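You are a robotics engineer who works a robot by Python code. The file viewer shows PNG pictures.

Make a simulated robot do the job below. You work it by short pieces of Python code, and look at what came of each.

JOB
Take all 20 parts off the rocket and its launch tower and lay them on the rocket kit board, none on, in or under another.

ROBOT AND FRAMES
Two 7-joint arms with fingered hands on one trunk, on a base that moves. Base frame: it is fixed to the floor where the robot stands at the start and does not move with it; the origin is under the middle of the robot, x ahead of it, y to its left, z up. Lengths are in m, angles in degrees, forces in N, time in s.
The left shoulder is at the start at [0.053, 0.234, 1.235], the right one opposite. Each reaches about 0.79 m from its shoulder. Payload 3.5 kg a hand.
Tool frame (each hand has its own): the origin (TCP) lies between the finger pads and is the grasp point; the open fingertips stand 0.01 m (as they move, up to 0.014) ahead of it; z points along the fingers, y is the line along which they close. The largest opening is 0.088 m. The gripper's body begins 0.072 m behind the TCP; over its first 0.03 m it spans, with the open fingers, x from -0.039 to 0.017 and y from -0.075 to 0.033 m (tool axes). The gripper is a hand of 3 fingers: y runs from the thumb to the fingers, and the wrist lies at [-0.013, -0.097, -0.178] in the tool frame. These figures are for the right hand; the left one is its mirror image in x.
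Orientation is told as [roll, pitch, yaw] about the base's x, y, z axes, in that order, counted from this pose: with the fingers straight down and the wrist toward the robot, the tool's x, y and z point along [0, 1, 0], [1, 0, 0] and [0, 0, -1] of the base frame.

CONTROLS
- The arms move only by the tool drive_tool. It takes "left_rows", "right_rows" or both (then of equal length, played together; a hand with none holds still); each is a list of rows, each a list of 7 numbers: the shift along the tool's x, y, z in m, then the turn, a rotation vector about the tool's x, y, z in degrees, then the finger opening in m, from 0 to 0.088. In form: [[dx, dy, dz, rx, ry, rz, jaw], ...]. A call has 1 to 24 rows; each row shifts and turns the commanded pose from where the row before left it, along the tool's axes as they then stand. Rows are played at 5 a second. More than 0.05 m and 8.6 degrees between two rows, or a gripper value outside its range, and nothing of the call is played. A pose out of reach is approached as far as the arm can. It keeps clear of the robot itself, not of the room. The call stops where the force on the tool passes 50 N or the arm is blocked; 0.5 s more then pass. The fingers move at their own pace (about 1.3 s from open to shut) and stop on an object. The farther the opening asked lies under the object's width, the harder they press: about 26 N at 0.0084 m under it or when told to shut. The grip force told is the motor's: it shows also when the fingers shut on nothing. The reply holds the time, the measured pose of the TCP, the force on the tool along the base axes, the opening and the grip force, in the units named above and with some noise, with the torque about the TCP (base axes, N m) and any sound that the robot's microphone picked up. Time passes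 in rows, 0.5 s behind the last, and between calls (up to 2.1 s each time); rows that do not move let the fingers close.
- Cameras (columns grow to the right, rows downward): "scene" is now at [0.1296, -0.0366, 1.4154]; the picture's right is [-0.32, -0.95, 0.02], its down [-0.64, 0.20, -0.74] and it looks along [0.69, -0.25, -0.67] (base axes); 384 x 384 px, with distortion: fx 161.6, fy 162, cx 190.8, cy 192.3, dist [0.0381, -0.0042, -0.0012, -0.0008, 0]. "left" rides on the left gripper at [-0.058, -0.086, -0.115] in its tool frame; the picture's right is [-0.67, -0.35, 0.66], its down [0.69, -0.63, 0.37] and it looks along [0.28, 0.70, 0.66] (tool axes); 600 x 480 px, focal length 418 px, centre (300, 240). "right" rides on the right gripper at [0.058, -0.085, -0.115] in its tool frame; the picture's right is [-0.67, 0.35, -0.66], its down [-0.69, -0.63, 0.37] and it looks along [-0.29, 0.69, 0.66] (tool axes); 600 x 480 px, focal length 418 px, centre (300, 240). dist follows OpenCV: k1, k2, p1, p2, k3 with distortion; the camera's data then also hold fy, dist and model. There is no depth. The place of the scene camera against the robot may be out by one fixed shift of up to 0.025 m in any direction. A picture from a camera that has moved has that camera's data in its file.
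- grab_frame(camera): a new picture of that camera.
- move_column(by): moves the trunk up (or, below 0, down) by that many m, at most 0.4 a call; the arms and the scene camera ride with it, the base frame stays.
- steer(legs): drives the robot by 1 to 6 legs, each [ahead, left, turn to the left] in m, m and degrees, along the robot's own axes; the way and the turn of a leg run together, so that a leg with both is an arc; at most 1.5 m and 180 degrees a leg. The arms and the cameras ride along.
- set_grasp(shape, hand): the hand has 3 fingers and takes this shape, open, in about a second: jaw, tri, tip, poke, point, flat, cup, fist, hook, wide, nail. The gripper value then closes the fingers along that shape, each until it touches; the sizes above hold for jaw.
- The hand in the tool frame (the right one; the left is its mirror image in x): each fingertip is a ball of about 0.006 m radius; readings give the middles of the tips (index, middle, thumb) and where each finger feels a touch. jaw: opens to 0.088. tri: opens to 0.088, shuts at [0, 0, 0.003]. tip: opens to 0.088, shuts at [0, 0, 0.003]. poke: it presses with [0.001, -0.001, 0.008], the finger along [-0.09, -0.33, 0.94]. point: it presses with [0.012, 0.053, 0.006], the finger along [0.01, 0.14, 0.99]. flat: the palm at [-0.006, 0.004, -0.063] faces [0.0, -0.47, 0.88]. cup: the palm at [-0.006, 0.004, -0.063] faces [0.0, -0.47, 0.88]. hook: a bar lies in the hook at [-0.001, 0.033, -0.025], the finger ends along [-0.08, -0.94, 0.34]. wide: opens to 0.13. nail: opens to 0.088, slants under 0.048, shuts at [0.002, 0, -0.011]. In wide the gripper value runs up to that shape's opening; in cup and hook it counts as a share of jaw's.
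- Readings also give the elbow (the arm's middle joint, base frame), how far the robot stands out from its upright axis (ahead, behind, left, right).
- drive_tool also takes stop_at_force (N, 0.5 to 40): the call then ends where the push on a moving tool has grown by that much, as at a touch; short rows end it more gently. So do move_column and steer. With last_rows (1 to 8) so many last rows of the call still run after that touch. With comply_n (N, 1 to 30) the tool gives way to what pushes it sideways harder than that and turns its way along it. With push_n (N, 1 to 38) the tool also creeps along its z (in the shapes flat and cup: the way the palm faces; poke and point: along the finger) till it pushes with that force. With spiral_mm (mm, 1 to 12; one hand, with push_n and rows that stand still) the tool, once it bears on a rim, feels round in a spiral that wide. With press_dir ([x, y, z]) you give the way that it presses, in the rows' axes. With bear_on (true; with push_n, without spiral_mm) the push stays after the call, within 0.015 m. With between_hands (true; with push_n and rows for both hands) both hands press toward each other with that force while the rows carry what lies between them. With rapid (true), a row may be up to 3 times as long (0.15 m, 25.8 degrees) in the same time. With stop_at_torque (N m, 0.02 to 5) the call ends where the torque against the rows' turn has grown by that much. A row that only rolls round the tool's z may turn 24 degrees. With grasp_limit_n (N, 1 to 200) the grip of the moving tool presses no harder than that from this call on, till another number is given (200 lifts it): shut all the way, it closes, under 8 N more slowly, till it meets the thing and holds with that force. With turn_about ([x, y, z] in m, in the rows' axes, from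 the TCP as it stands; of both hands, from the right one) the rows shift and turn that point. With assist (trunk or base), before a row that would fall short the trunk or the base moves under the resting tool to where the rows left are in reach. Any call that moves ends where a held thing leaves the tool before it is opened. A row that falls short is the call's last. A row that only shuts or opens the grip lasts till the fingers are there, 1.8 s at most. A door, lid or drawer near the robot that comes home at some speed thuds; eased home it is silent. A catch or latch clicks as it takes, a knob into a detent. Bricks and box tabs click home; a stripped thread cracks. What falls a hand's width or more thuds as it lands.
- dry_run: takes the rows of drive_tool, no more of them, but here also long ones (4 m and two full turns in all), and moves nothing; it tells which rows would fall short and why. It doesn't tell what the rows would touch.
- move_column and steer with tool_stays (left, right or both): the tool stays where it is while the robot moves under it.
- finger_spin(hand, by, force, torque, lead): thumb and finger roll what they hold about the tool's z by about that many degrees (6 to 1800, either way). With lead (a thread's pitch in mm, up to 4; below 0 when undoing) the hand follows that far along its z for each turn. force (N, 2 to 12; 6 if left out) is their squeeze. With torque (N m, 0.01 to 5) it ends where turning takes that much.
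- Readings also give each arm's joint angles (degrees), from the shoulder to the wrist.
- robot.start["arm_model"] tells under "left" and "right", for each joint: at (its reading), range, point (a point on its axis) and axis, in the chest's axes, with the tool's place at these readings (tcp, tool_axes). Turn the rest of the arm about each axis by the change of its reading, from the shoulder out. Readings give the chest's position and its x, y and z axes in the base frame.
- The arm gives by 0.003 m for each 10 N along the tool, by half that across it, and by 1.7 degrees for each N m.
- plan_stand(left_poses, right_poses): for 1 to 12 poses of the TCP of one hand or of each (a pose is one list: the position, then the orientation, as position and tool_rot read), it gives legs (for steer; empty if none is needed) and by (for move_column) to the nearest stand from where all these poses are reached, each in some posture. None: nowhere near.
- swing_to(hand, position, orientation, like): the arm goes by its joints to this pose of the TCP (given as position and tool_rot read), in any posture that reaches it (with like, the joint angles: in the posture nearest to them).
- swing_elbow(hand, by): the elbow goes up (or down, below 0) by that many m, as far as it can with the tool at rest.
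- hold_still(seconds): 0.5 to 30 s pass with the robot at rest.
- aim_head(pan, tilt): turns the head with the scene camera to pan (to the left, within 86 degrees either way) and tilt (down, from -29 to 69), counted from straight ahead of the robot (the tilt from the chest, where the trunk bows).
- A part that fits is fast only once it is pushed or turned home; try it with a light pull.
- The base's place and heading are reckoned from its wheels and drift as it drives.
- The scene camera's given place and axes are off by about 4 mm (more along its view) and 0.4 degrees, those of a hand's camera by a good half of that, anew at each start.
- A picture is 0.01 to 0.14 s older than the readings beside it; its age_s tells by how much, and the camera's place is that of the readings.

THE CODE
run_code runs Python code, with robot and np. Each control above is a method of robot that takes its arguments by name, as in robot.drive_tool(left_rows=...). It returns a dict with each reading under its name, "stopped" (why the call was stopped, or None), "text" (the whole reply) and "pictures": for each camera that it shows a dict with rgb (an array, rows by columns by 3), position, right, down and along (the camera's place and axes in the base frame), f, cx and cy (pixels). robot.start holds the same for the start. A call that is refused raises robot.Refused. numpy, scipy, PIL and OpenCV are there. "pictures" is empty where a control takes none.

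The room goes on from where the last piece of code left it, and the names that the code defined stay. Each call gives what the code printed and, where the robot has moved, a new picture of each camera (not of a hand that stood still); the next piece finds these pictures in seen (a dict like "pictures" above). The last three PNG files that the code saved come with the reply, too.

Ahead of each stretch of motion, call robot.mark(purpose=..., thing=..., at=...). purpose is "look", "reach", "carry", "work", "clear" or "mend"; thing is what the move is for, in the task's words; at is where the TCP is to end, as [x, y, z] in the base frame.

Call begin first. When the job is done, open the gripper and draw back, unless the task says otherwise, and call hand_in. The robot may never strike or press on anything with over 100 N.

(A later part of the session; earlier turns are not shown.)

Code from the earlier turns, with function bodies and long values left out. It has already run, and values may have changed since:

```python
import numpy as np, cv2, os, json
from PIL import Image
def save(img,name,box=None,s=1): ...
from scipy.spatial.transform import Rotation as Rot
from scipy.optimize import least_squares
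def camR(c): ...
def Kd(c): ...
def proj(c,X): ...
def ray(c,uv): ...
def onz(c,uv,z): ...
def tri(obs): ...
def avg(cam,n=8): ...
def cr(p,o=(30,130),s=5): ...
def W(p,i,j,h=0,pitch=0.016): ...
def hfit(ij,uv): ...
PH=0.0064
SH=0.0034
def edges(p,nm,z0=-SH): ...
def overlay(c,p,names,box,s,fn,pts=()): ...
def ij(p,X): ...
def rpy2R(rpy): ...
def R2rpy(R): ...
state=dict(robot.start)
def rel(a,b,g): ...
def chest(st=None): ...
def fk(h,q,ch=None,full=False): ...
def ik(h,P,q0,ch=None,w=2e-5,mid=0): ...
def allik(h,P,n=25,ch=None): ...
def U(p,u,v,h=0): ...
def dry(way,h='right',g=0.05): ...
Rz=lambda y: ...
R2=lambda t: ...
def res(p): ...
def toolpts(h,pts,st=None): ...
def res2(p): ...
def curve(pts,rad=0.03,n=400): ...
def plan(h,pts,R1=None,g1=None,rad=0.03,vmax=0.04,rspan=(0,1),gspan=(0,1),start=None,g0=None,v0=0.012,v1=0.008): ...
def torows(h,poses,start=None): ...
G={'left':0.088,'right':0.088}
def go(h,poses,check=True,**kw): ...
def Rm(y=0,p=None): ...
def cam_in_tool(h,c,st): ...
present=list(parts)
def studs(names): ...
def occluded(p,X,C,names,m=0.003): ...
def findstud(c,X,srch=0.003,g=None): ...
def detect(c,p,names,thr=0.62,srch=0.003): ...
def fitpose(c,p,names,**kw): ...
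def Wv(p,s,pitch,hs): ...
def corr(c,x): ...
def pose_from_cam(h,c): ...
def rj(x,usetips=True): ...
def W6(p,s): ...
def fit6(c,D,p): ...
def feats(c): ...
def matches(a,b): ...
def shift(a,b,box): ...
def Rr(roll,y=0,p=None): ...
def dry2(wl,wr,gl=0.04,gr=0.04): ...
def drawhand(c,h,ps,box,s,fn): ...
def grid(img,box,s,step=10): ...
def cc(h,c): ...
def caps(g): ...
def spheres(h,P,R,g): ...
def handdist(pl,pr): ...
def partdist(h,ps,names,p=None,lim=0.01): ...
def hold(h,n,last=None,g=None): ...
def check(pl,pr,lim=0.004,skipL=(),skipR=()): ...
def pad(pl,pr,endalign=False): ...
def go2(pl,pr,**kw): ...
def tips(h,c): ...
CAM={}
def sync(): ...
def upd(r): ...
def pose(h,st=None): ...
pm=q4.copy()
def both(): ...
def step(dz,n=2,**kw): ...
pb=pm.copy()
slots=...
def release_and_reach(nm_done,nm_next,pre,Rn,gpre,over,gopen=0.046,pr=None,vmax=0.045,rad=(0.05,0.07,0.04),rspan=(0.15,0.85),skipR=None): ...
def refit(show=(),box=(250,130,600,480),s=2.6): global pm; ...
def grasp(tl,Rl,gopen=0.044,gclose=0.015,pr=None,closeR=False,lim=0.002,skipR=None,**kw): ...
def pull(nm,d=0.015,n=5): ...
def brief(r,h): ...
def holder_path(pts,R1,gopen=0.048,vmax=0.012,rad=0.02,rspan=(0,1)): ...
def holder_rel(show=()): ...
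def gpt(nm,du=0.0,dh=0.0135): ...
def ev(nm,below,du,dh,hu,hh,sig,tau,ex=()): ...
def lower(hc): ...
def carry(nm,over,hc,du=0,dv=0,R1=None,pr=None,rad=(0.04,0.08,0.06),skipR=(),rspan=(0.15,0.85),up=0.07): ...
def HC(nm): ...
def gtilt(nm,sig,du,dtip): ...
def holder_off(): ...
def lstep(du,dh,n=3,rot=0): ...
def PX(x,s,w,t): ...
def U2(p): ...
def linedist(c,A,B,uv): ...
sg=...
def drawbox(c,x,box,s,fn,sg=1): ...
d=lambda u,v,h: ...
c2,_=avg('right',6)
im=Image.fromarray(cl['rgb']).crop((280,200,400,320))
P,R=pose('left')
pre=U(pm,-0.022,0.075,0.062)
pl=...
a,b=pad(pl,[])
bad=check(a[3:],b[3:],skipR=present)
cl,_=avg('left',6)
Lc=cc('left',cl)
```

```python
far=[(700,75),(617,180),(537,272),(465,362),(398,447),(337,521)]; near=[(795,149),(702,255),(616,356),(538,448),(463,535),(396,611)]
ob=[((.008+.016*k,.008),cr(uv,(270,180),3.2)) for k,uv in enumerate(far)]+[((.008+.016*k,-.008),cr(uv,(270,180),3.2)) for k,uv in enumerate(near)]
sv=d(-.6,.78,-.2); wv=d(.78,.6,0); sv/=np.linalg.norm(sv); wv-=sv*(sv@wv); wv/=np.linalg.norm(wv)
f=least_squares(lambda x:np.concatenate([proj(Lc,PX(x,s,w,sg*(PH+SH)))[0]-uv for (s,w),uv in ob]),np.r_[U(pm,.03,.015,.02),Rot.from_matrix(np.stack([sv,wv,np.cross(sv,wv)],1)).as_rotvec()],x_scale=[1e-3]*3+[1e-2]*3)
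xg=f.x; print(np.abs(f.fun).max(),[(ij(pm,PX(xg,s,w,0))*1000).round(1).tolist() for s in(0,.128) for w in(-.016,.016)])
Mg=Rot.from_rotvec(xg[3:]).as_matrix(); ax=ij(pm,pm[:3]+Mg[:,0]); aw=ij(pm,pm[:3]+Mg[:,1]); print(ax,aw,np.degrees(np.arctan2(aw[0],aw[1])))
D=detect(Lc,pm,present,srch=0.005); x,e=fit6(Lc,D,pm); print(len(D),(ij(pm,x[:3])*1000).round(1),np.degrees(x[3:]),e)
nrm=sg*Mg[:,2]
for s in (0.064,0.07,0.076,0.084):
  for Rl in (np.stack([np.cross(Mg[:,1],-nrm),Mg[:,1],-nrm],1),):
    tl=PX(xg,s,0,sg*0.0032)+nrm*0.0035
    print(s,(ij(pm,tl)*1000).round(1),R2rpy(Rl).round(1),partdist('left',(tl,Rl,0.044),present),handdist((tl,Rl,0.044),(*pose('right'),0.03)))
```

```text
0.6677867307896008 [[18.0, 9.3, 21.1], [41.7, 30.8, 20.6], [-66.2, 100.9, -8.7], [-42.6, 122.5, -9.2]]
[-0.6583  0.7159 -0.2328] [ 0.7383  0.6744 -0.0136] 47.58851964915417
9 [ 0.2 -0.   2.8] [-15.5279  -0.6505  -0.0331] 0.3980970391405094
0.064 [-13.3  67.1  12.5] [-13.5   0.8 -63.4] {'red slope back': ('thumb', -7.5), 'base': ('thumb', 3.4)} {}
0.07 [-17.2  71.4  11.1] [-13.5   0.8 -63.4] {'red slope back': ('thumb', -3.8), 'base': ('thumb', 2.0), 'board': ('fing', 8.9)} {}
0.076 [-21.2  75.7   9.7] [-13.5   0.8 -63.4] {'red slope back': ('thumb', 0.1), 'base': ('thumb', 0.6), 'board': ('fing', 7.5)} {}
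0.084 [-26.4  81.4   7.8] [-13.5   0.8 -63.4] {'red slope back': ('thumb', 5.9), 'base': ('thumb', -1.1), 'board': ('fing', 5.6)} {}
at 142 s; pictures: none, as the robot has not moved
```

```python
Rl=np.stack([np.cross(Mg[:,1],-nrm),Mg[:,1],-nrm],1); tl=PX(xg,0.1,0,sg*0.0037)+nrm*0.003; print(ij(pm,tl))
pl=plan('left',[tl+nrm*0.022,tl],Rl,0.044,rad=0.02,vmax=0.014,rspan=(0,0.65))
a,b=pad(pl,[]); print(len(pl),check(a,b,lim=0.002,skipR=present))
r=go('left',pl)
r=upd(robot.drive_tool(left_rows=[[0]*6+[0.02]],grasp_limit_n=14)); G['left']=0.02; brief(r,'left'); print(r['left_fingertips'])
```

```text
[-0.037   0.0929  0.0041]
6 [(5, {'L:board': ('fing', 1.9)})]
L t=143.1 uvh=[-36.9  92.8   3.1] rd[-0.2 -1.2 -0.4] rpy=[-13.2   0.7 -47.6] F=[0.4, 0.6, 1.1] gap=0.0443 grip=0.1 touch=[None, [0.0125, 0.0264, 0.0103], None]
L t=144.2 uvh=[-36.9  92.6   2.7] rd[-0.1 -1.3 -0.4] rpy=[-13.2   0.7 -47.7] F=[0.22, -0.08, 1.17] gap=0.0284 grip=9.4 touch=[[-5.0, 16.0, 2.0], [10.0, 16.0, 2.0], [-0.0, -15.0, 2.0]]
[[-0.0049, 0.0205, 0.0038], [0.0093, 0.0205, 0.0031], [-0.0005, -0.0186, 0.0024]]
at 144 s; pictures: scene, left
```

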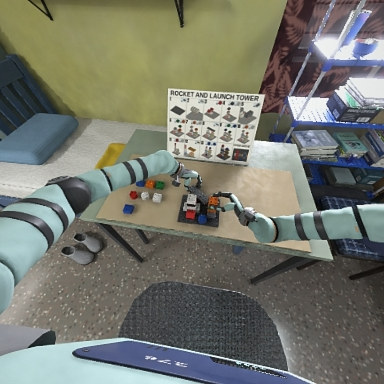

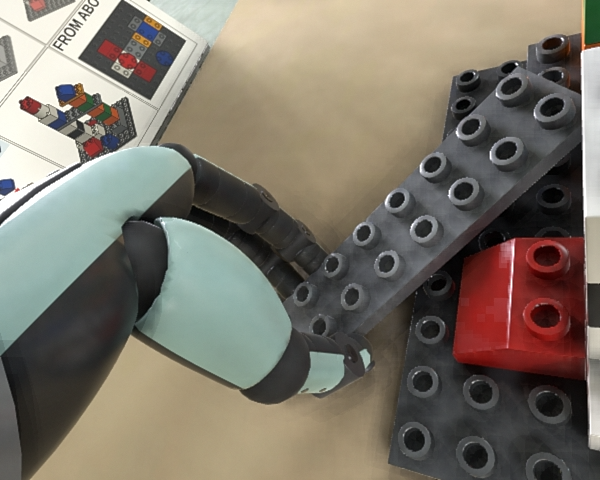

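```python
P,R=pose('left'); t=U(pb,-0.196,0.152,0.008)
robot.mark(purpose='carry',thing='grey plate',at=list(t-[0,0,0.008]))
pl=plan('left',[P+d(0,0,0.009),P+d(-0.035,0.038,0.02),U(pb,-0.15,0.155,0.04),t+[0,0,0.03],t],Rr(0,p=pb),rad=[0.006,0.025,0.03,0.02],vmax=0.02,rspan=(0.25,0.8),v0=0.004)
pr=hold('right',4)+holder_path([U(pm,0.056,0.001,0.0446)],Rr(70),gopen=0.05,vmax=0.005)
a,b=pad(pl,pr); print(len(pl),len(pr),check(a[2:],b[2:],lim=0.003,skipR=['orange3','green2']))
# swept ends of the plate
for k in range(0,len(pl),2):
    Pk,Rk,_=pl[k]; print([(ij(pb,Pk+Rk@np.array([x,y,0.006]))*1000).round(0).tolist() for x in(-0.1,0.028) for y in(-.016,.016)])
```

```text
13 12 []
[[17.0, 1.0, 28.0], [40.0, 22.0, 27.0], [-68.0, 92.0, -1.0], [-44.0, 114.0, -2.0]]
[[-7.0, 26.0, 37.0], [16.0, 48.0, 36.0], [-92.0, 118.0, 8.0], [-68.0, 140.0, 7.0]]
[[-21.0, 58.0, 39.0], [-2.0, 84.0, 38.0], [-123.0, 132.0, 17.0], [-104.0, 158.0, 16.0]]
[[-37.0, 92.0, 39.0], [-26.0, 122.0, 38.0], [-156.0, 139.0, 26.0], [-144.0, 168.0, 25.0]]
[[-62.0, 125.0, 36.0], [-58.0, 157.0, 36.0], [-189.0, 141.0, 32.0], [-185.0, 172.0, 32.0]]
[[-93.0, 136.0, 24.0], [-93.0, 168.0, 24.0], [-221.0, 136.0, 24.0], [-221.0, 168.0, 24.0]]
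[[-96.0, 136.0, 2.0], [-96.0, 168.0, 2.0], [-224.0, 136.0, 2.0], [-224.0, 168.0, 2.0]]
at 144 s; pictures: none, as the robot has not moved
```

```python
r=go2(pl,pr)
r=lower(0.0)
save(CAM['left']['rgb'],'b.png',None,1.3)
tl=gpt('orange3',-0.004,0.0155)
r=release_and_reach('grey plate','orange brick',tl+[0,0,0.033],Rr(0),0.05,[U(pm,-0.09,0.07,0.125),tl+[0,0,0.06]],rad=(0.05,0.06,0.03))
c=refit(['orange3','green2','white3','black']); o=holder_off(); both()
```

```text
L t=147.9 uvh=[-194.9  161.3    5.8] rd[ 1.6 -2.5  0.8] rpy=[-0.2  0.1  0. ] F=[-0.4, 0.6, 0.0] gap=0.0272 grip=9.6 touch=[[-4.0, 16.0, 3.0], [10.0, 16.0, 3.0], [-1.0, -16.0, 2.0]]
R t=147.9 uvh=[56.8  3.  44.5] rd[-1.8 -0.7  0.4] rpy=[70.1  0.1  0.1] F=[0.5, -0.8, 0.4] gap=0.0503 grip=0.0
L t=149.2 uvh=[-194.8  162.4    0.1] rd[-0.1 -0.6 -0.4] rpy=[-0.2  0.1  0. ] F=[0.3, 0.3, 0.2] gap=0.0282 grip=10.8 touch=[[-6.0, 16.0, 4.0], [10.0, 16.0, 3.0], [0.0, -15.0, 2.0]] stopped in row 4 (left hand): the force on the tool changed by as much
12 []
L t=154.2 uvh=[ 44.4   0.7 104.5] rd[-1.2 -0.9 -0.6] rpy=[-0.1  0.1  0.1] F=[0.2, -0.7, -0.6] gap=0.0492 grip=0.1
fit 15 0.48 [ 0.6  -0.49  1.  ] -15.82 drift [ 0.5 -9.9  1. ]
R studs 11 off [ 1.8 -0.6 -1. ] hand [56.5  3.9 44. ]
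left cam [ 43.8   1.1 103.5] read [ 42.6   0.2 102.9]
right cam [58.3  3.3 43. ] read [54.9  2.7 43.9]
at 154 s; pictures: scene, right, left, b.png, a.png
```

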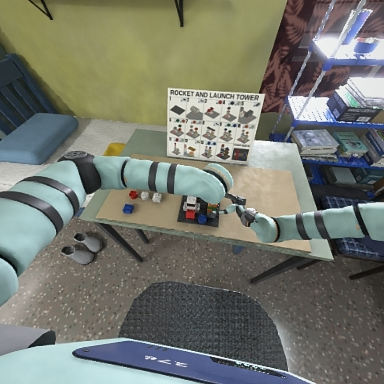

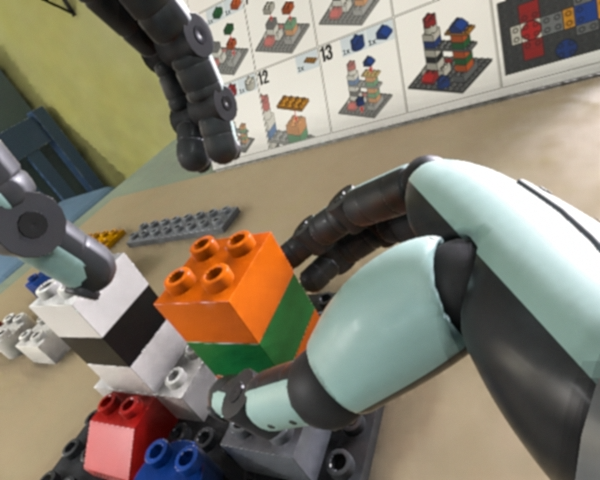

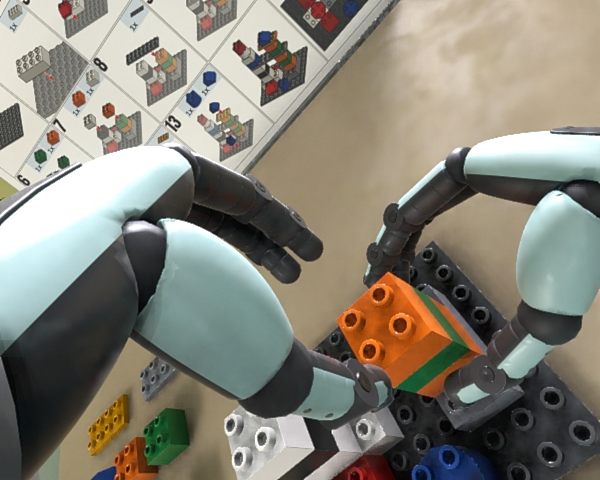

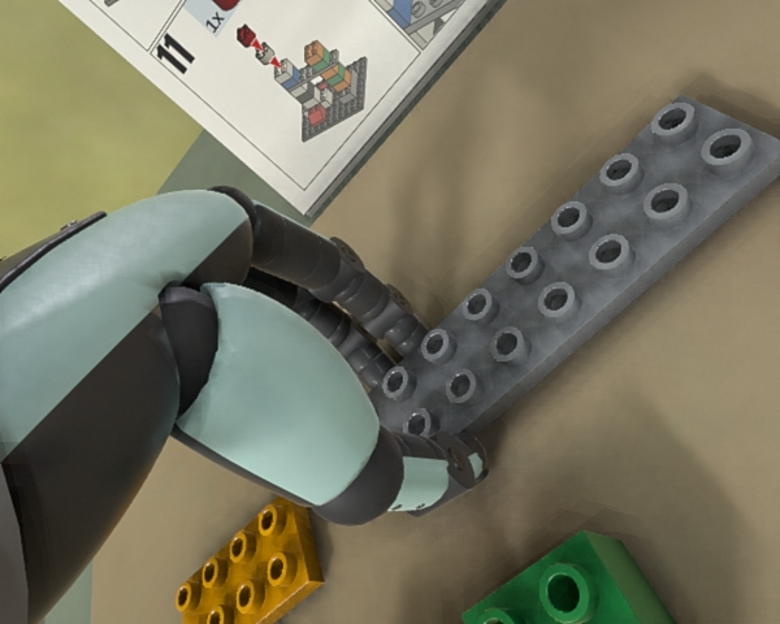

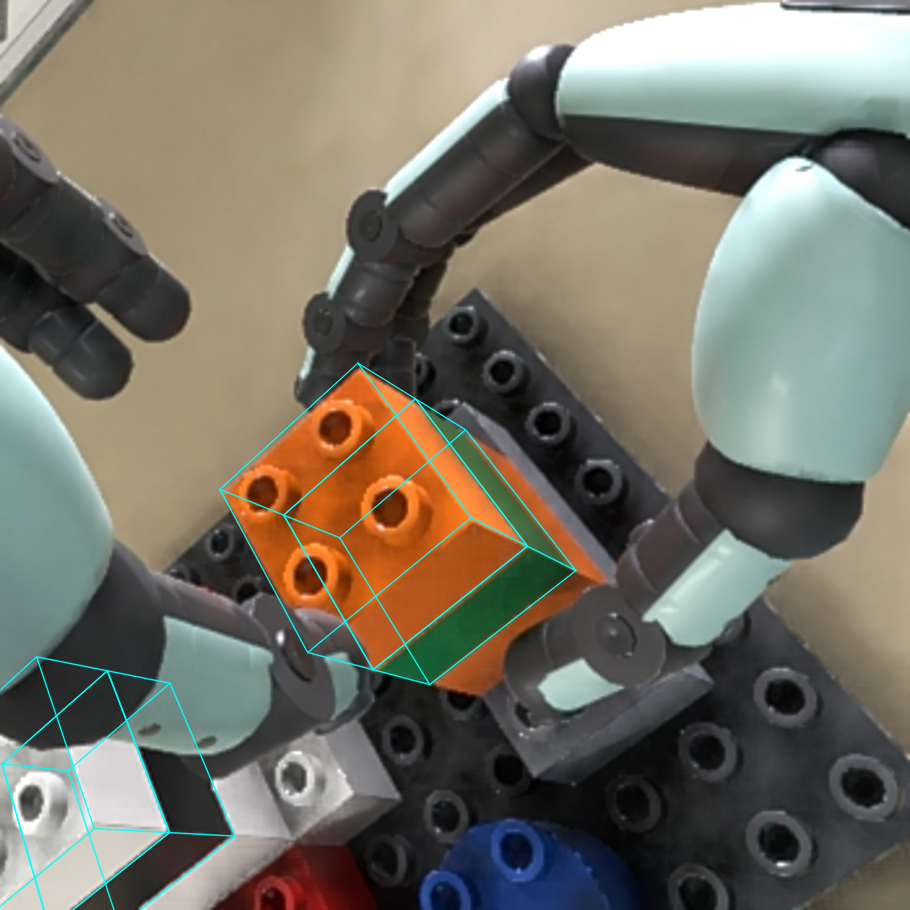

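```python
pr=plan('right',[U(pm,0.0565,0.001,0.0446)+o],Rr(70),0.046,vmax=0.003)
r=grasp(gpt('orange3',-0.004,0.0155),Rr(0),pr=pr,closeR=True,grasp_limit_n=200)
hc=HC('orange3')
r=pull('orange brick')
```

```text
[]
L t=155.4 uvh=[43.1 -1.7 69.7] rd[ 0.   0.2 -1.2] rpy=[-0.1  0.1 -0.1] F=[0.7, -0.3, -0.5] gap=0.0437 grip=0.0
R t=155.4 uvh=[55.4 -0.2 44.7] rd[-0.3 -1.3 -0.8] rpy=[70.  -0.   0.1] F=[-0.5, 0.5, 0.0] gap=0.0453 grip=0.1
L t=156.7 uvh=[43.1 -1.5 69.9] rd[ 0.1  0.3 -1.2] rpy=[-0.1  0.  -0.1] F=[0.93, -0.52, 0.15] gap=0.0244 grip=26.0 touch=[[-6.0, 16.0, 2.0], [8.0, 16.0, 2.0], [-0.0, -14.0, 2.0]]
R t=156.7 uvh=[55.4 -0.4 44.3] rd[-0.2 -1.4 -0.9] rpy=[70.   0.   0.1] F=[-0.95, 0.58, 0.12] gap=0.0243 grip=26.0 touch=[[6.0, 15.0, 3.0], [-9.0, 15.0, 2.0], [1.0, -17.0, 2.0]]
L t=158.1 uvh=[42.1 -2.3 83. ] rd[ 1.5 -1.2  0.8] rpy=[-0.1  0.2  0. ] F=[0.7, -0.8, 0.1] gap=0.0238 grip=26.0 touch=[[-5.0, 16.0, 3.0], [10.0, 16.0, 3.0], [0.0, -15.0, 3.0]] heard: pop, pop
R t=158.1 uvh=[55.4 -0.2 44.5] rd[-0.2 -1.3 -0.9] rpy=[70.  -0.   0.1] F=[0.5, 0.4, 1.1] gap=0.0232 grip=25.3 touch=[[6.0, 16.0, 3.0], [-9.0, 15.0, 3.0], [0.0, -17.0, 1.0]] heard: pop, pop
at 158 s; pictures: scene, right, left, b.png
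```

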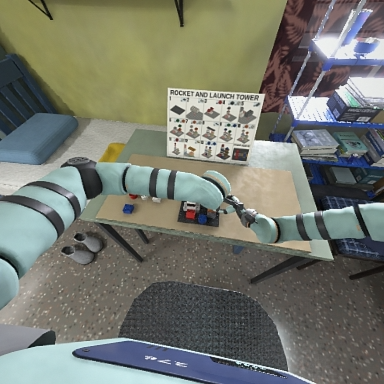

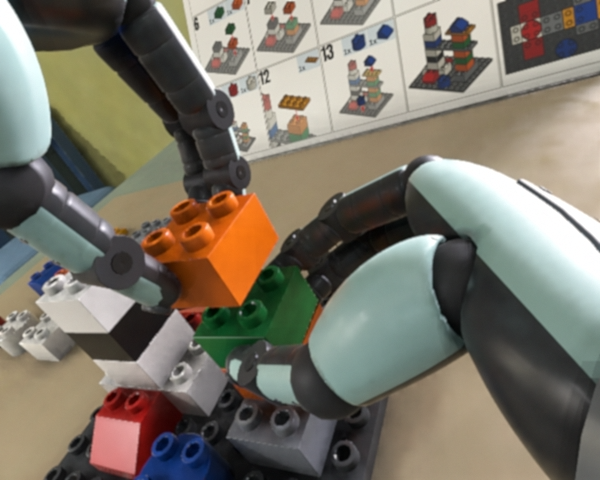

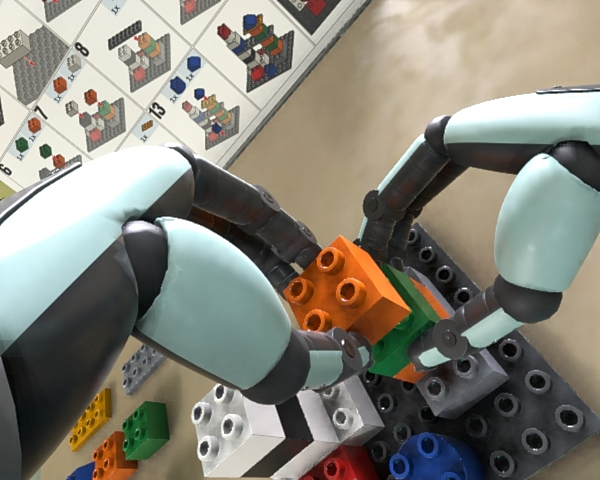

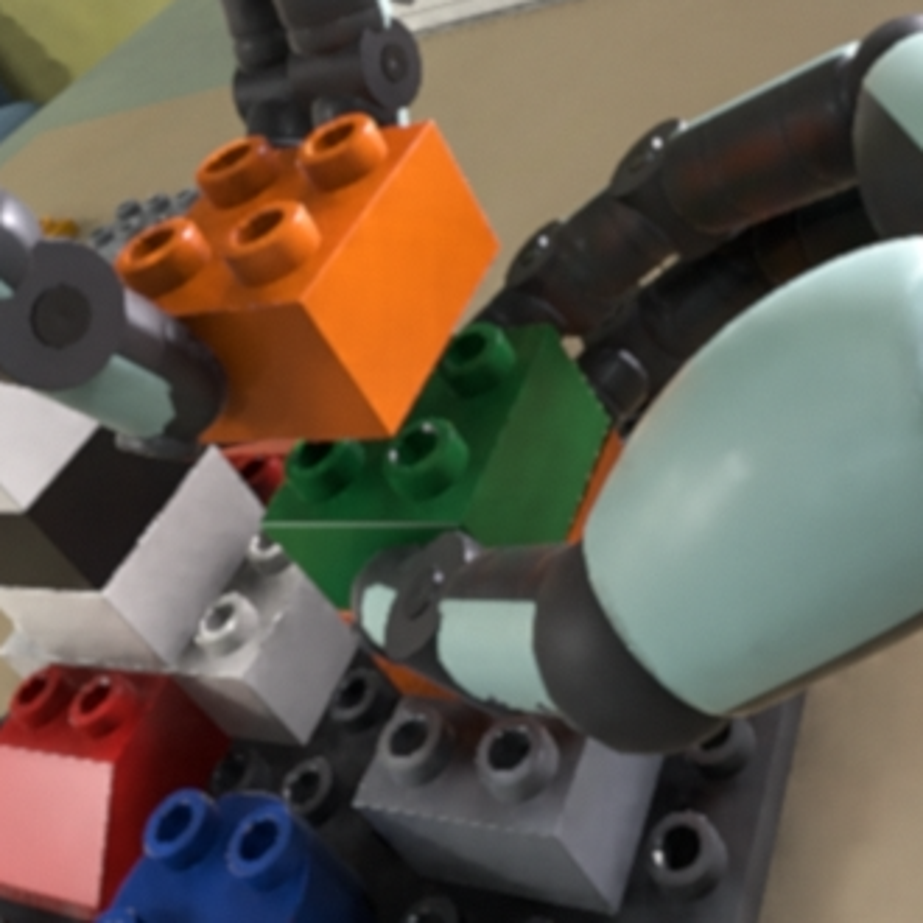

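```python
rest=[x for x in present if x!='orange3']
for sig,tau,hu,hh in ((20,42,-0.023,0.0465),(20,38,-0.023,0.046),(15,36,-0.023,0.046)): ev('white3','black',-0.005,0.0158,hu,hh,sig,tau)
MID=np.array([-0.009,0.006,0.003])
def presspose(u,v,roll,yw,h=0.0026,hand='right'):
    R=Rr(roll,yw); m=MID*([-1,1,1] if hand=='left' else 1); return U(pm,u,v,h)-R@m,R
r2=[x for x in rest if x!='white3']
for u,v,roll,yw in ((0.016,0.032,40,45),(0.016,0.032,35,60),(0.0,0.032,35,55),(0.016,0.032,30,70),(0.016,0.016,30,70),(0.008,0.032,35,60)):
    P_,R_=presspose(u,v,roll,yw)
    print(u,v,roll,yw,partdist('right',(P_,R_,0.0),r2,lim=0.012),handdist((gpt('white1',0,0.016),Rr(0),0.044),(P_,R_,0.0)),handdist((gpt('black',0,0.015),Rr(0),0.044),(P_,R_,0.0)))
    print('    ',dry([(U(pm,-0.023,0,0.0465),Rr(48)),(U(pm,0.0,0.02,0.09),Rr(45,20)),(P_+[0,0,0.05],R_),(P_,R_)],'right')[:160])
```

```text
white3 sig 20 tau 42 {'Lcam-Rcam': 15.4, 'Lfing-Rfing': 4.2, 'Lthumb-Rthumb': 9.9} {'green2': ('palm', 10.6)} {}
white3 sig 20 tau 38 {'Lfing-Rfing': 5.2, 'Lthumb-Rthumb': 10.7} {'green2': ('palm', 4.9)} {}
white3 sig 15 tau 36 {'Lcam-Rcam': 19.1, 'Lfing-Rfing': 5.1, 'Lthumb-Rthumb': 10.9} {'green2': ('palm', 2.2)} {}
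0.016 0.032 40 45 {'white 2x4': ('fing', 5.1), 'grey 2x4': ('thumb', -3.9), 'orange1': ('thumb', -7.9), 'green2': ('thumb', -11.2), 'base': ('fing', -4.2), 'board': ('fing', 5.8)} {} {}
     right hand would fall short: row 1, 2, 3, 4 (row 1: the arm would meet the other arm; short by 0.008 m and 2.0 degrees; another posture of the arm reaches the l
0.016 0.032 35 60 {'white 2x4': ('fing', 5.1), 'grey 2x4': ('thumb', -5.0), 'orange1': ('thumb', -2.6), 'green2': ('thumb', -4.6), 'base': ('fing', -4.2), 'board': ('fing', 5.8)} {'Lfing-Rfing': 18.6} {}
     right hand would fall short: row 1, 2, 3, 4 (row 1: the arm would meet the other arm; short by 0.008 m and 2.0 degrees; another posture of the arm reaches the l
0.0 0.032 35 55 {'white 2x4': ('thumb', -0.6), 'red slope back': ('fing', 1.3), 'white1': ('fing', 5.8), 'grey 2x4': ('thumb', 7.3), 'orange1': ('thumb', -4.8), 'green2': ('thumb', -7.7), 'base': ('fing', -4.2), 'board': ('fing', 5.8)} {'Lfing-Rfing': 6.0} {'Lfing-Rfing': 12.2}
     right hand would fall short: row 1, 2, 3, 4 (row 1: the arm would meet the other arm; short by 0.008 m and 2.0 degrees; another posture of the arm reaches the l
0.016 0.032 30 70 {'white 2x4': ('fing', 5.7), 'grey 2x4': ('thumb', -5.5), 'orange1': ('thumb', -0.8), 'green2': ('thumb', -1.5), 'base': ('fing', -4.2), 'board': ('fing', 5.8)} {'Lfing-Rfing': 11.9} {'Lfing-Rfing': 13.9}
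     right hand would fall short: row 1, 2, 3, 4 (row 1: the arm would meet the other arm; short by 0.008 m and 2.0 degrees; another posture of the arm reaches the l
0.016 0.016 30 70 {'white 2x4': ('fing', 1.2), 'white1': ('fing', 9.6), 'black': ('fing', 8.8), 'grey 2x4': ('thumb', -5.5), 'orange1': ('thumb', -9.4), 'green2': ('thumb', -13.0), 'base': ('fing', -4.2), 'board': ('fing', 5.8)} {'Lfing-Rfing': 8.2} {'Lfing-Rfing': 9.2}
     right hand would fall short: row 1, 2, 3, 4 (row 1: the arm would meet the other arm; short by 0.008 m and 2.0 degrees; another posture of the arm reaches the l
0.008 0.032 35 60 {'white 2x4': ('fing', -0.3), 'red slope back': ('fing', 9.1), 'grey 2x4': ('thumb', 0.6), 'orange1': ('thumb', -2.6), 'green2': ('thumb', -4.6), 'base': ('fing', -4.2), 'board': ('fing', 5.8)} {'Lfing-Rfing': 12.5} {'Lfing-Rfing': 14.9}
     right hand would fall short: row 1, 2, 3, 4 (row 1: the arm would meet the other arm; short by 0.008 m and 2.0 degrees; another posture of the arm reaches the l
at 158 s; pictures: scene
```

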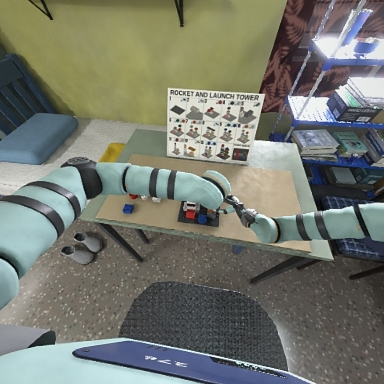

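```python
rest=[x for x in present if x!='orange3']
for sig,tau in ((15,36),(18,38),(20,40),(22,42)):
    Rr_=Rr(90-tau); Pr=U(pm,0.049,0.001,0.0052)-Rr_@np.array([-0.009,0,0.003]); Pr=U(pm,ij(pm,Pr)[0],0.001,ij(pm,Pr)[2])
    print(sig,tau,(ij(pm,Pr)*1000).round(1),partdist('right',(Pr,Rr_,0.08),rest,lim=0.012))
    for nm in('green2','orange1'):
        tl,Rl=gtilt(nm,sig,-0.003,0.0128); names=[x for x in rest if not(nm=='orange1' and x=='green2')]
        print('   ',nm,handdist((tl,Rl,0.044),(Pr,Rr_,0.062)),{k:v for k,v in partdist('left',(tl,Rl,0.046),names,lim=0.016).items()})
```

```text
15 36 [46.1  1.  14.2] {'grey 2x4': ('fing', 3.8), 'blue round': ('thumb', 5.0), 'base': ('fing', -1.6), 'board': ('fing', 8.4)}
    green2 {'Lcam-Rcam': 17.0, 'Lfing-Rfing': 8.1, 'Lthumb-Rthumb': 12.5} {'orange1': ('fing', 9.9), 'green2': ('thumb', 5.5)}
    orange1 {'Lcam-Rcam': 4.7, 'Lfing-Rfing': -2.6, 'Lthumb-Rthumb': 0.7} {'grey 2x4': ('fing', 0.3), 'orange1': ('thumb', 5.5), 'blue round': ('thumb', 11.5)}
18 38 [45.8  1.  14.1] {'grey 2x4': ('fing', 3.8), 'blue round': ('thumb', 4.7), 'base': ('fing', -1.6), 'board': ('fing', 8.4)}
    green2 {'Lcam-Rcam': 18.1, 'Lfing-Rfing': 7.0, 'Lthumb-Rthumb': 11.3} {'orange1': ('fing', 9.6), 'green2': ('thumb', 5.5)}
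    orange1 {'Lcam-Rcam': 6.3, 'Lfing-Rfing': -2.9, 'Lthumb-Rthumb': 0.5} {'white3': ('palm', 13.9), 'grey 2x4': ('fing', -0.2), 'orange1': ('thumb', 5.5), 'blue round': ('thumb', 11.5)}
20 40 [45.5  1.  14. ] {'grey 2x4': ('fing', 3.8), 'green2': ('fing', 11.8), 'blue round': ('thumb', 4.5), 'base': ('fing', -1.6), 'board': ('fing', 8.4)}
    green2 {'Lcam-Rcam': 17.1, 'Lfing-Rfing': 6.0, 'Lthumb-Rthumb': 10.1} {'orange1': ('fing', 9.4), 'green2': ('thumb', 5.5)}
    orange1 {'Lcam-Rcam': 5.7, 'Lfing-Rfing': -3.2, 'Lthumb-Rthumb': 0.2} {'white3': ('palm', 11.2), 'grey 2x4': ('fing', -0.5), 'orange1': ('thumb', 5.5), 'blue round': ('thumb', 11.4)}
22 42 [45.2  1.  13.9] {'grey 2x4': ('fing', 3.9), 'green2': ('fing', 11.1), 'blue round': ('thumb', 4.2), 'base': ('fing', -1.6), 'board': ('fing', 8.4)}
    green2 {'Lcam-Rcam': 16.2, 'Lfing-Rfing': 4.9, 'Lthumb-Rthumb': 9.0} {'orange1': ('fing', 9.3), 'green2': ('thumb', 5.5)}
    orange1 {'Lcam-Rcam': 5.0, 'Lfing-Rfing': -3.4, 'Lthumb-Rthumb': -0.1} {'white3': ('palm', 8.5), 'grey 2x4': ('fing', -0.8), 'orange1': ('thumb', 5.5), 'blue round': ('thumb', 11.4)}
at 158 s; pictures: none, as the robot has not moved
```

```python
for tau in (20,25,30):
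    Rr_=Rr(90-tau); Pr=U(pm,0.049,0.001,0.0047)-Rr_@np.array([-0.009,0,0.003])
    print(tau,(ij(pm,Pr)*1000).round(1),partdist('right',(Pr,Rr_,0.078),rest,lim=0.03))
    for nm in('green2','orange1'):
        tl=gpt(nm,0,0.015)+d(0,-0.002,0); Rl=Rr(0,-90); names=[x for x in rest if not(nm=='orange1' and x=='green2')]
        print('   ',nm,handdist((tl,Rl,0.046),(Pr,Rr_,0.062)),{k:v for k,v in partdist('left',(tl,Rl,0.046),names,lim=0.02).items()})
    q,e=ik('right',(Pr,Rr_),np.array(state['right_joint angles'])); pts=fk('right',q,full=True)[2]; print('   ',q.round(0),[(ij(pm,x)*1000).round(0).tolist() for x in pts[3:]])
print(state['right_joint angles'],state['left_joint angles'])
```

```text
20 [48.7  1.  14.2] {'grey 2x4': ('fing', 3.7), 'orange1': ('fing', 17.2), 'green2': ('fing', 17.6), 'blue round': ('thumb', 7.4), 'base': ('fing', -2.1), 'board': ('fing', 7.9)}
    green2 {'Lfing-Rfing': 13.8, 'Lfing-Rthumb': 19.9} {'white3': ('thumb', 13.7), 'orange1': ('thumb', 10.9), 'green2': ('thumb', 5.5)}
    orange1 {'Lfing-Rfing': 10.6, 'Lfing-Rthumb': 16.3} {'white 2x4': ('thumb', 15.5), 'black': ('thumb', 13.7), 'white3': ('thumb', 10.7), 'grey 2x4': ('thumb', 10.9), 'orange1': ('thumb', 5.5)}
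    [  64.   39. -112.   89.  -57.  -47. -122.] [[397.0, -148.0, 283.0], [350.0, -115.0, 206.0], [220.0, -96.0, 63.0], [179.0, -63.0, 48.0]]
25 [47.9  1.  14.1] {'grey 2x4': ('fing', 3.7), 'orange1': ('fing', 16.1), 'green2': ('fing', 16.2), 'blue round': ('thumb', 6.6), 'base': ('fing', -2.1), 'board': ('fing', 7.9)}
    green2 {'Lfing-Rfing': 11.3, 'Lfing-Rthumb': 18.3} {'white3': ('thumb', 13.7), 'orange1': ('thumb', 10.9), 'green2': ('thumb', 5.5)}
    orange1 {'Lfing-Rfing': 8.8, 'Lfing-Rpalm': 17.9, 'Lfing-Rthumb': 16.1} {'white 2x4': ('thumb', 15.5), 'black': ('thumb', 13.7), 'white3': ('thumb', 10.7), 'grey 2x4': ('thumb', 10.9), 'orange1': ('thumb', 5.5)}
    [  67.   39. -114.   92.  -49.  -45. -131.] [[395.0, -141.0, 297.0], [346.0, -110.0, 221.0], [214.0, -96.0, 78.0], [175.0, -63.0, 59.0]]
30 [47.1  1.  14. ] {'grey 2x4': ('fing', 3.6), 'orange1': ('fing', 14.9), 'green2': ('fing', 14.8), 'blue round': ('thumb', 5.9), 'base': ('fing', -2.1), 'board': ('fing', 7.9)}
    green2 {'Lfing-Rfing': 9.0, 'Lfing-Rpalm': 17.6, 'Lfing-Rthumb': 17.0} {'white3': ('thumb', 13.7), 'orange1': ('thumb', 10.9), 'green2': ('thumb', 5.5)}
    orange1 {'Lfing-Rfing': 6.8, 'Lfing-Rpalm': 12.5, 'Lfing-Rthumb': 15.9} {'white 2x4': ('thumb', 15.5), 'black': ('thumb', 13.7), 'white3': ('thumb', 10.7), 'grey 2x4': ('thumb', 10.9), 'orange1': ('thumb', 5.5)}
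    [  72.   39. -117.   94.  -40.  -45. -138.] [[387.0, -131.0, 314.0], [337.0, -102.0, 237.0], [207.0, -96.0, 92.0], [169.0, -63.0, 70.0]]
[67.6, 43.5, -112.1, 96.4, -53.2, -46.5, -126.3] [67.6, 27.3, -76.3, 105.0, 62.6, -105.1, 124.2]
at 158 s; pictures: none, as the robot has not moved
```

```python
slots.update({'green2':(0.10,0.125),'orange1':(0.025,0.125),'white3':(-0.185,-0.052),'black':(-0.135,0.084),'white1':(-0.135,0.016)})
P,R=pose('right'); pr=[(P,R,0.08)]*4+plan('right',[U(pm,0.0475,0.001,0.0142)],Rr(63),0.08,g0=0.08,vmax=0.006)
r=carry('orange3',[U(pm,0.043,0,0.122),U(pm,-0.10,-0.02,0.122)],hc,du=-0.004,pr=pr,skipR=['green2'],rad=(0.03,0.07)) if False else None
present.remove('orange3')
u,v=slots['orange3']; t=U(pb,u-0.004,v,hc+0.008)
robot.mark(purpose='carry',thing='orange brick',at=list(t-[0,0,0.008]))
pl=plan('left',[U(pm,0.043,0,0.122),U(pm,-0.10,-0.02,0.122),t+[0,0,0.07],t],Rr(0,p=pb),rad=[0.03,0.07,0.055],vmax=0.045)
a,b=pad(pl,pr); bad=[(k,x) for k,x in check(a,b,lim=0.003,skipR=['green2']) if set(x)-{'R:base'}]; print(len(pl),len(pr),bad); assert not bad
r=go2(pl,pr); r=lower(hc)
tl=gpt('green2',0,0.015)+d(0,-0.002,0)
r=release_and_reach('orange brick','green brick',tl+[0,0,0.036],Rr(0,-90),0.05,[U(pm,-0.11,-0.02,0.125),tl+[0,0,0.075]],rad=(0.05,0.06,0.03),rspan=(0.08,0.9))
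c=refit(['green2','orange1','grey 2x4']); o=holder_off(); both()
```

```text
12 10 []
L t=161.5 uvh=[-238.5  -41.    14.5] rd[-1.9 -0.   0.5] rpy=[ 0.2  0.  -0.1] F=[0.3, -0.5, -0.5] gap=0.0237 grip=25.8 touch=[[-4.0, 16.0, 3.0], [10.0, 16.0, 3.0], [1.0, -15.0, 1.0]]
R t=161.5 uvh=[50.   1.2 14.7] rd[-3.2 -1.   0.5] rpy=[62.9  0.  -0.2] F=[0.1, 0.6, -0.1] gap=0.0808 grip=0.0
L t=163.2 uvh=[-239.3  -40.     4.5] rd[ 0.6 -0.  -0.6] rpy=[ 0.2  0.1 -0.1] F=[-0.7, 0.4, 0.6] gap=0.0236 grip=26.2 touch=[[-4.0, 16.0, 2.0], [9.0, 17.0, 3.0], [0.0, -15.0, 2.0]] stopped in row 6 (left hand): the force on the tool changed by as much
16 [(0, {'R:base': ('fing', -1.4)}), (1, {'R:base': ('fing', -1.4)}), (2, {'R:base': ('fing', -1.4)}), (3, {'R:base': ('fing', -1.4)}), (4, {'R:base': ('fing', -1.4)}), (5, {'R:base': ('fing', -1.4)}), (6, {'R:base': ('fing', -1.4)}), (7, {'R:base': ('fing', -1.4)}), (8, {'R:base': ('fing', -1.4)}), (9, {'R:base': ('fing', -1.4)}), (10, {'R:base': ('fing', -1.4)}), (11, {'R:base': ('fing', -1.4)}), (12, {'R:base': ('fing', -1.4)}), (13, {'R:base': ('fing', -1.4)}), (14, {'R:base': ('fing', -1.4)}), (15, {'R:base': ('fing', -1.4)})]
Traceback (most recent call last):
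  File "code81", line 12, in <module>
    r=release_and_reach('orange brick','green brick',tl+[0,0,0.036],Rr(0,-90),0.05,[U(pm,-0.11,-0.02,0.125),tl+[0,0,0.075]],rad=(0.05,0.06,0.03),rspan=(0.08,0.9))
  File "code36", line 9, in release_and_reach
    print(len(pl),bad); assert not bad
                               ^^^^^^^
AssertionError
at 165 s; pictures: scene, right, left
```

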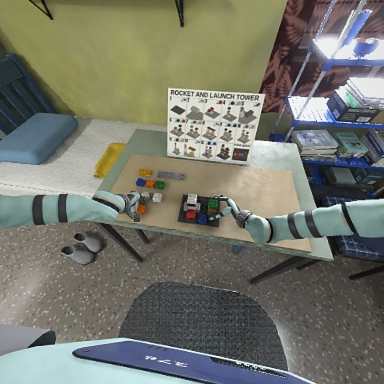

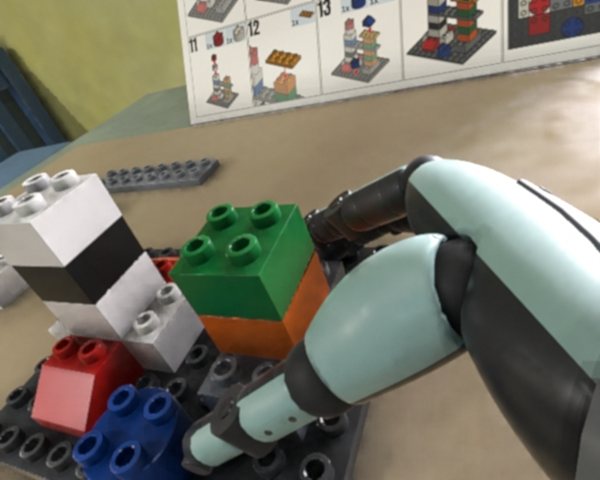

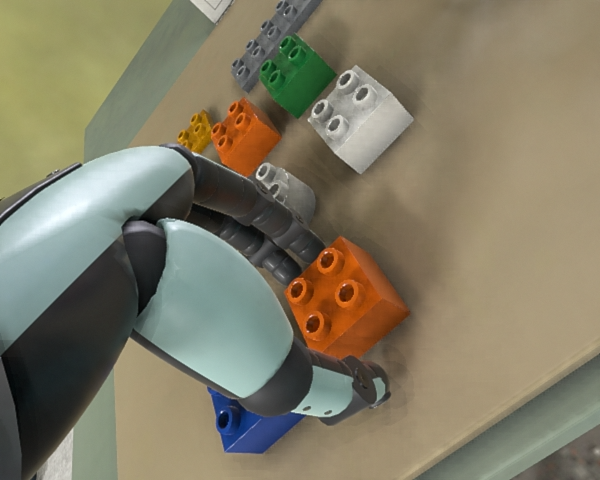

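```python
IGN={'L:board','R:base'}
def reach(nm_next,pre,Rn,gpre,over,pr=None,vmax=0.045,rad=(0.05,0.07,0.04),rspan=(0.15,0.85),skipR=None,up=0.07):
    P,R=pose('left'); robot.mark(purpose='reach',thing=nm_next,at=list(pre-[0,0,0.033]))
    pl=plan('left',[P+[0,0,up]]+list(over)+[pre],Rn,gpre,rad=list(rad)[:len(over)+1],vmax=vmax,gspan=(0.3,0.8),rspan=rspan)
    a,b=pad(pl,pr or []); bad=[(k,x) for k,x in check(a,b,skipR=present if skipR is None else skipR) if set(x)-IGN]
    print(len(pl),bad); assert not bad
    return go2(pl,pr) if pr else go('left',pl)
def release(nm,gopen=0.046):
    robot.mark(purpose='clear',thing=nm,at=list(pose('left')[0]))
    upd(robot.drive_tool(left_rows=[[0]*6+[gopen]])); G['left']=gopen
_check=check
def check(pl,pr,**kw): return [(k,{n:v for n,v in x.items() if n!='R:base'}) for k,x in _check(pl,pr,**kw) if set(x)-{'R:base'}]
r=reach('green brick',tl+[0,0,0.036],Rr(0,-90),0.05,[U(pm,-0.11,-0.02,0.125),tl+[0,0,0.075]],rad=(0.05,0.06,0.03),rspan=(0.08,0.9))
c=refit(['green2','orange1','grey 2x4']); o=holder_off(); both()
```

```text
16 []
L t=168.8 uvh=[48.8 -2.9 85.6] rd[ 0.2 -1.7 -1.2] rpy=[  0.2   0.1 -90. ] F=[0.3, -0.5, -0.8] gap=0.0501 grip=0.0
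fit 21 0.29 [ 0.77 -0.36  0.25] -15.62 drift [  1.3 -10.2   1.3]
R studs 14 off [ 1.2  0.3 -0.7] hand [48.5  1.7 15.6]
left cam [48.  -2.7 85.3] read [48.2 -4.4 84.2]
right cam [49.6  2.  14.9] read [47.9  0.2 14.4]
at 169 s; pictures: scene, left, a.png
```

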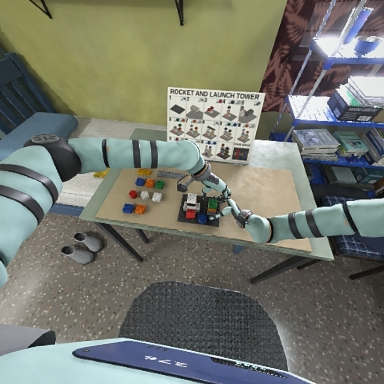

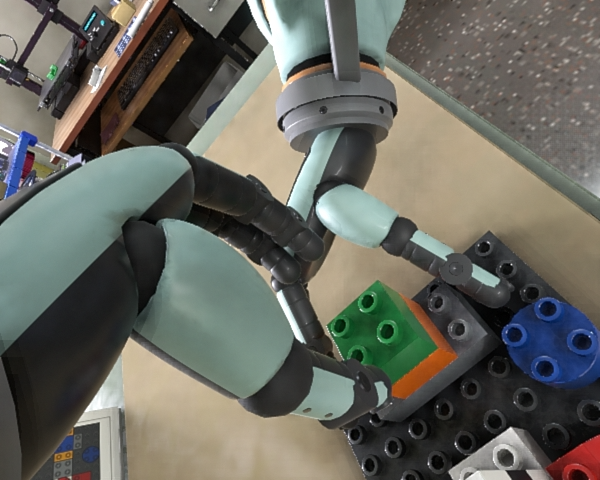

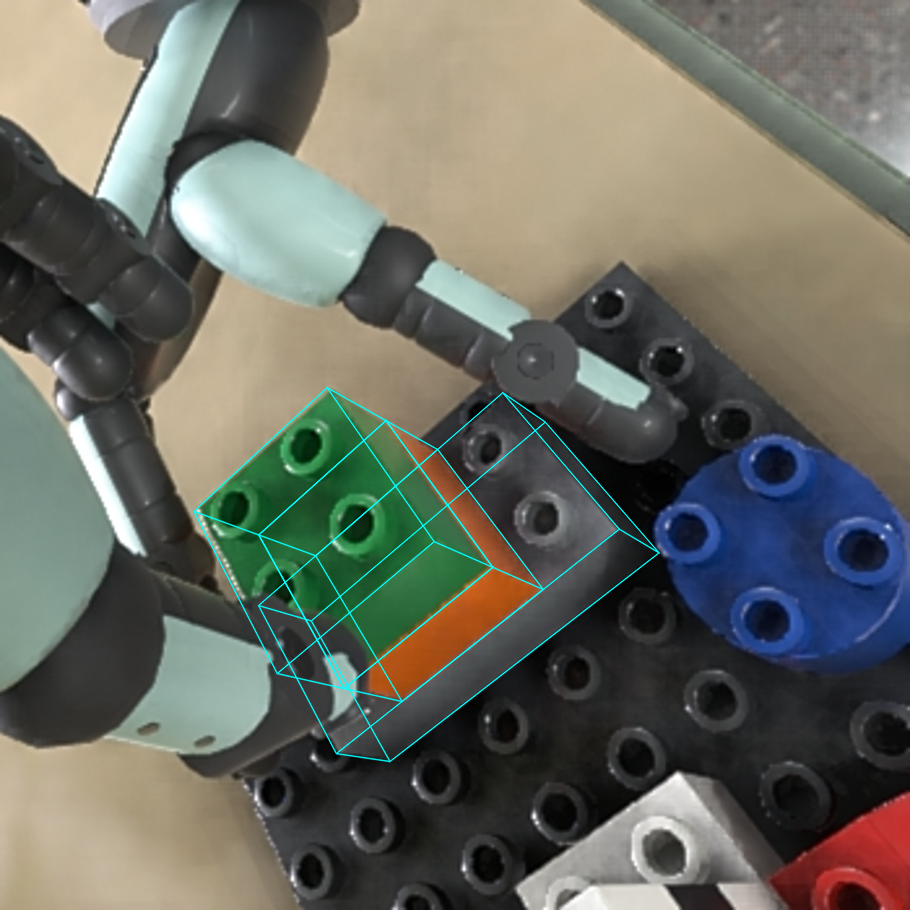

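```python
def grasp(tl,Rl,gopen=0.044,gclose=0.015,pr=None,closeR=None,lim=0.002,skipR=None,skipL=(),**kw):
    P,_=pose('left'); ax=Rl[:,2]; dd=np.linalg.norm(P-tl)
    pl=plan('left',[tl-ax*min(0.018,dd*.55),tl],Rl,gopen,rad=0.015,vmax=0.012,rspan=(0,0.6))
    a,b=pad(pl,pr or []); bad=[(k,x) for k,x in check(a,b,lim=lim,skipL=skipL,skipR=present if skipR is None else skipR) if set(x)-{'L:base'}]; print(bad); assert not bad
    go2(pl,pr) if pr else go('left',pl)
    rows={'left_rows':[[0]*6+[gclose]]}
    if closeR: rows['right_rows']=[[0]*6+[closeR]]; G['right']=closeR
    r=upd(robot.drive_tool(**rows,**kw)); G['left']=gclose; brief(r,'left'); brief(r,'right'); return r
pr=plan('right',[U(pm,0.0478,0.001,0.0135)+o],Rr(63),0.074,vmax=0.002)
r=grasp(gpt('green2',0,0.014)+d(0,-0.002,0),Rr(0,-90),pr=pr,closeR=0.05)
hc=HC('green2')
r=pull('green brick')
```

```text
[]
L t=170.2 uvh=[48.3 -2.4 47.8] rd[-0.5 -0.8 -0.5] rpy=[  0.2   0.2 -90.2] F=[0.5, -0.5, 0.1] gap=0.0436 grip=0.1
R t=170.2 uvh=[48.7  0.6 13.3] rd[-2.3 -0.7 -0.1] rpy=[62.9 -0.2 -0.4] F=[2.2, -0.5, 2.8] gap=0.0759 grip=9.3 touch=[[3.0, 33.0, 4.0], [-12.0, 42.0, 8.0], [-0.0, -32.0, 4.0]]
L t=171.6 uvh=[48.3 -2.4 47.8] rd[-0.5 -0.7 -0.7] rpy=[  0.2   0.1 -90.1] F=[-0.11, -0.9, 0.2] gap=0.0219 grip=24.5 touch=[[-5.0, 16.0, 4.0], [10.0, 15.0, 3.0], [-0.0, -16.0, 2.0]]
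R t=171.6 uvh=[47.   0.  13.7] rd[-1.4  0.  -1.1] rpy=[62.8 -0.4 -0.3] F=[-0.15, 0.7, 1.51] gap=0.0668 grip=25.8 touch=[[4.0, 34.0, 7.0], [-10.0, 35.0, 4.0], [0.0, -30.0, 4.0]]
L t=173.3 uvh=[46.6 -1.6 64. ] rd[ 1.  -3.3 -1. ] rpy=[  0.1   0.3 -90.1] F=[-0.1, -0.3, 0.2] gap=0.0216 grip=20.9 touch=[[-7.0, 16.0, 4.0], [8.0, 14.0, 3.0], [-0.0, -16.0, 2.0]] heard: pop
R t=173.3 uvh=[48.1 -0.8 13.1] rd[-0.5 -0.6  0.5] rpy=[63.  -0.8  0. ] F=[-0.4, 0.8, 4.5] gap=0.0631 grip=26.5 touch=[[5.0, 33.0, 7.0], [-10.0, 34.0, 2.0], [-0.0, -29.0, 3.0]] heard: pop
at 173 s; pictures: scene, right, left, b.png
```

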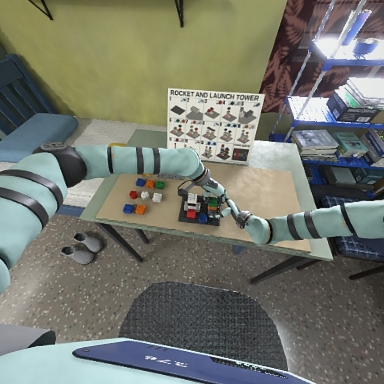

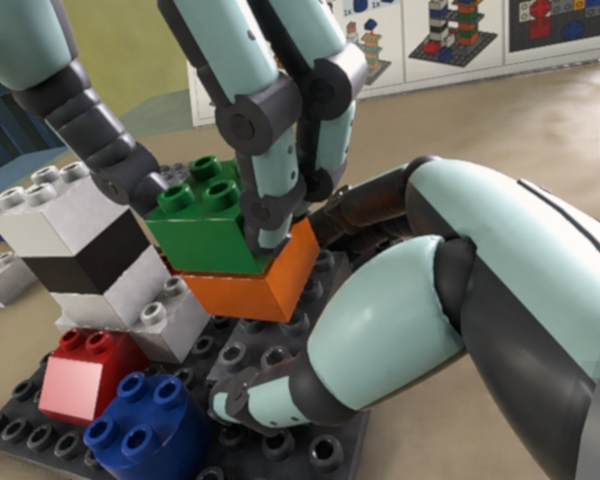

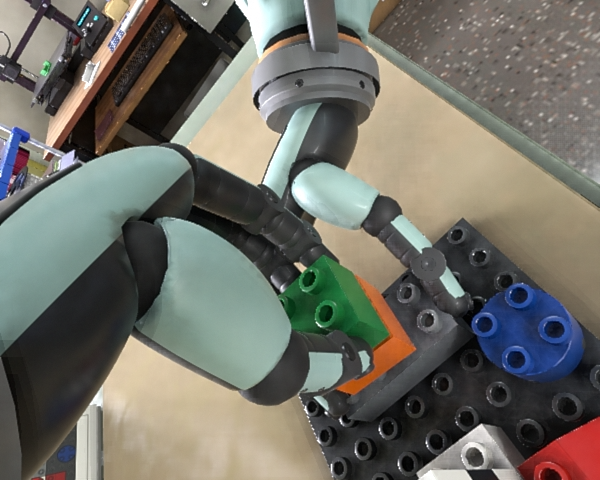

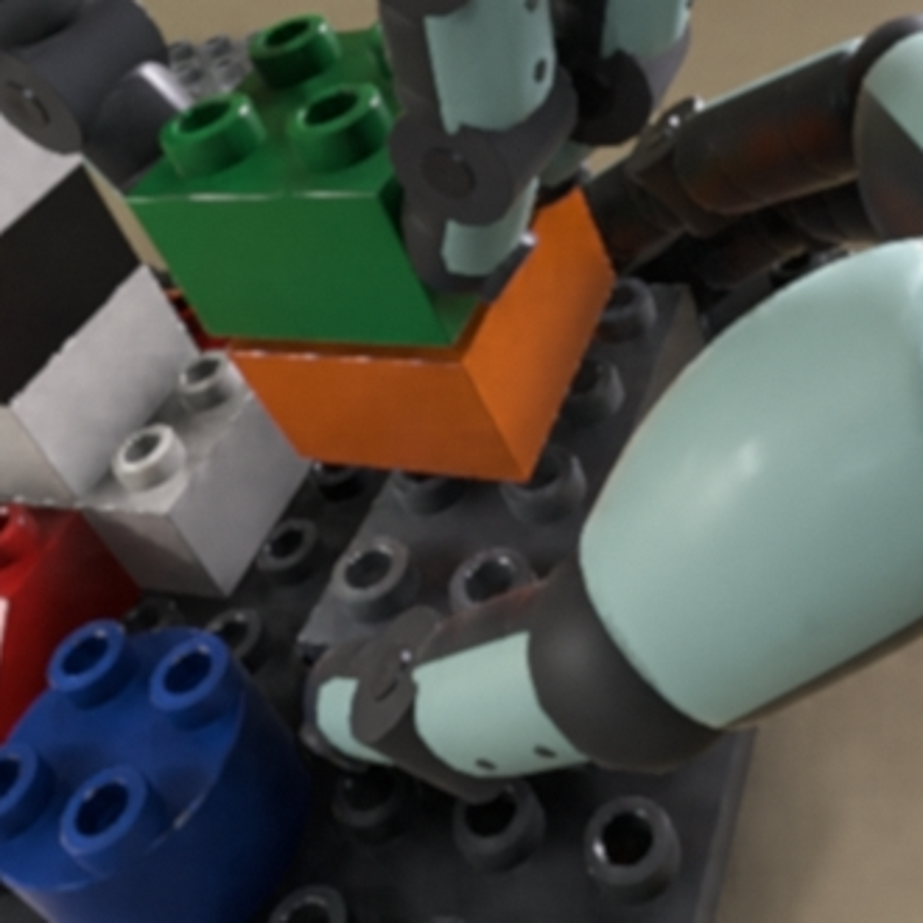

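```python
present.remove('green2'); present.remove('orange1')
o=holder_off()
Pl,Rl=pose('left'); cen=ij(pm,Pl)+[0,0.002,0]; print(cen)
t=U(pm,cen[0]+0.006,cen[1],cen[2]-0.0228)
robot.mark(purpose='reach',thing='orange brick hanging under the green brick',at=list(t))
P,R=pose('right'); pr=[(P,R,0.076)]*2+plan('right',[t],Rr(61),0.048,g0=0.076,vmax=0.006,gspan=(0.45,1))
a,b=pad([],pr); print(check(a,b,lim=0.004,skipR=['grey 2x4']))
r=go('right',pr)
save(CAM['right']['rgb'],'a.png',(100,150,430,480),2.8)
```

```text
R studs 17 off [ 2.4  1.6 -1.4] hand [45.7 -2.4 14.5]
[0.0466 0.0004 0.064 ]
[]
R t=177.6 uvh=[51.7  1.6 41.4] rd[-1.2 -0.4 -0.6] rpy=[61.2  0.5 -0.1] F=[0.3, 0.9, -0.8] gap=0.0471 grip=0.1
at 178 s; pictures: scene, right, a.png
```

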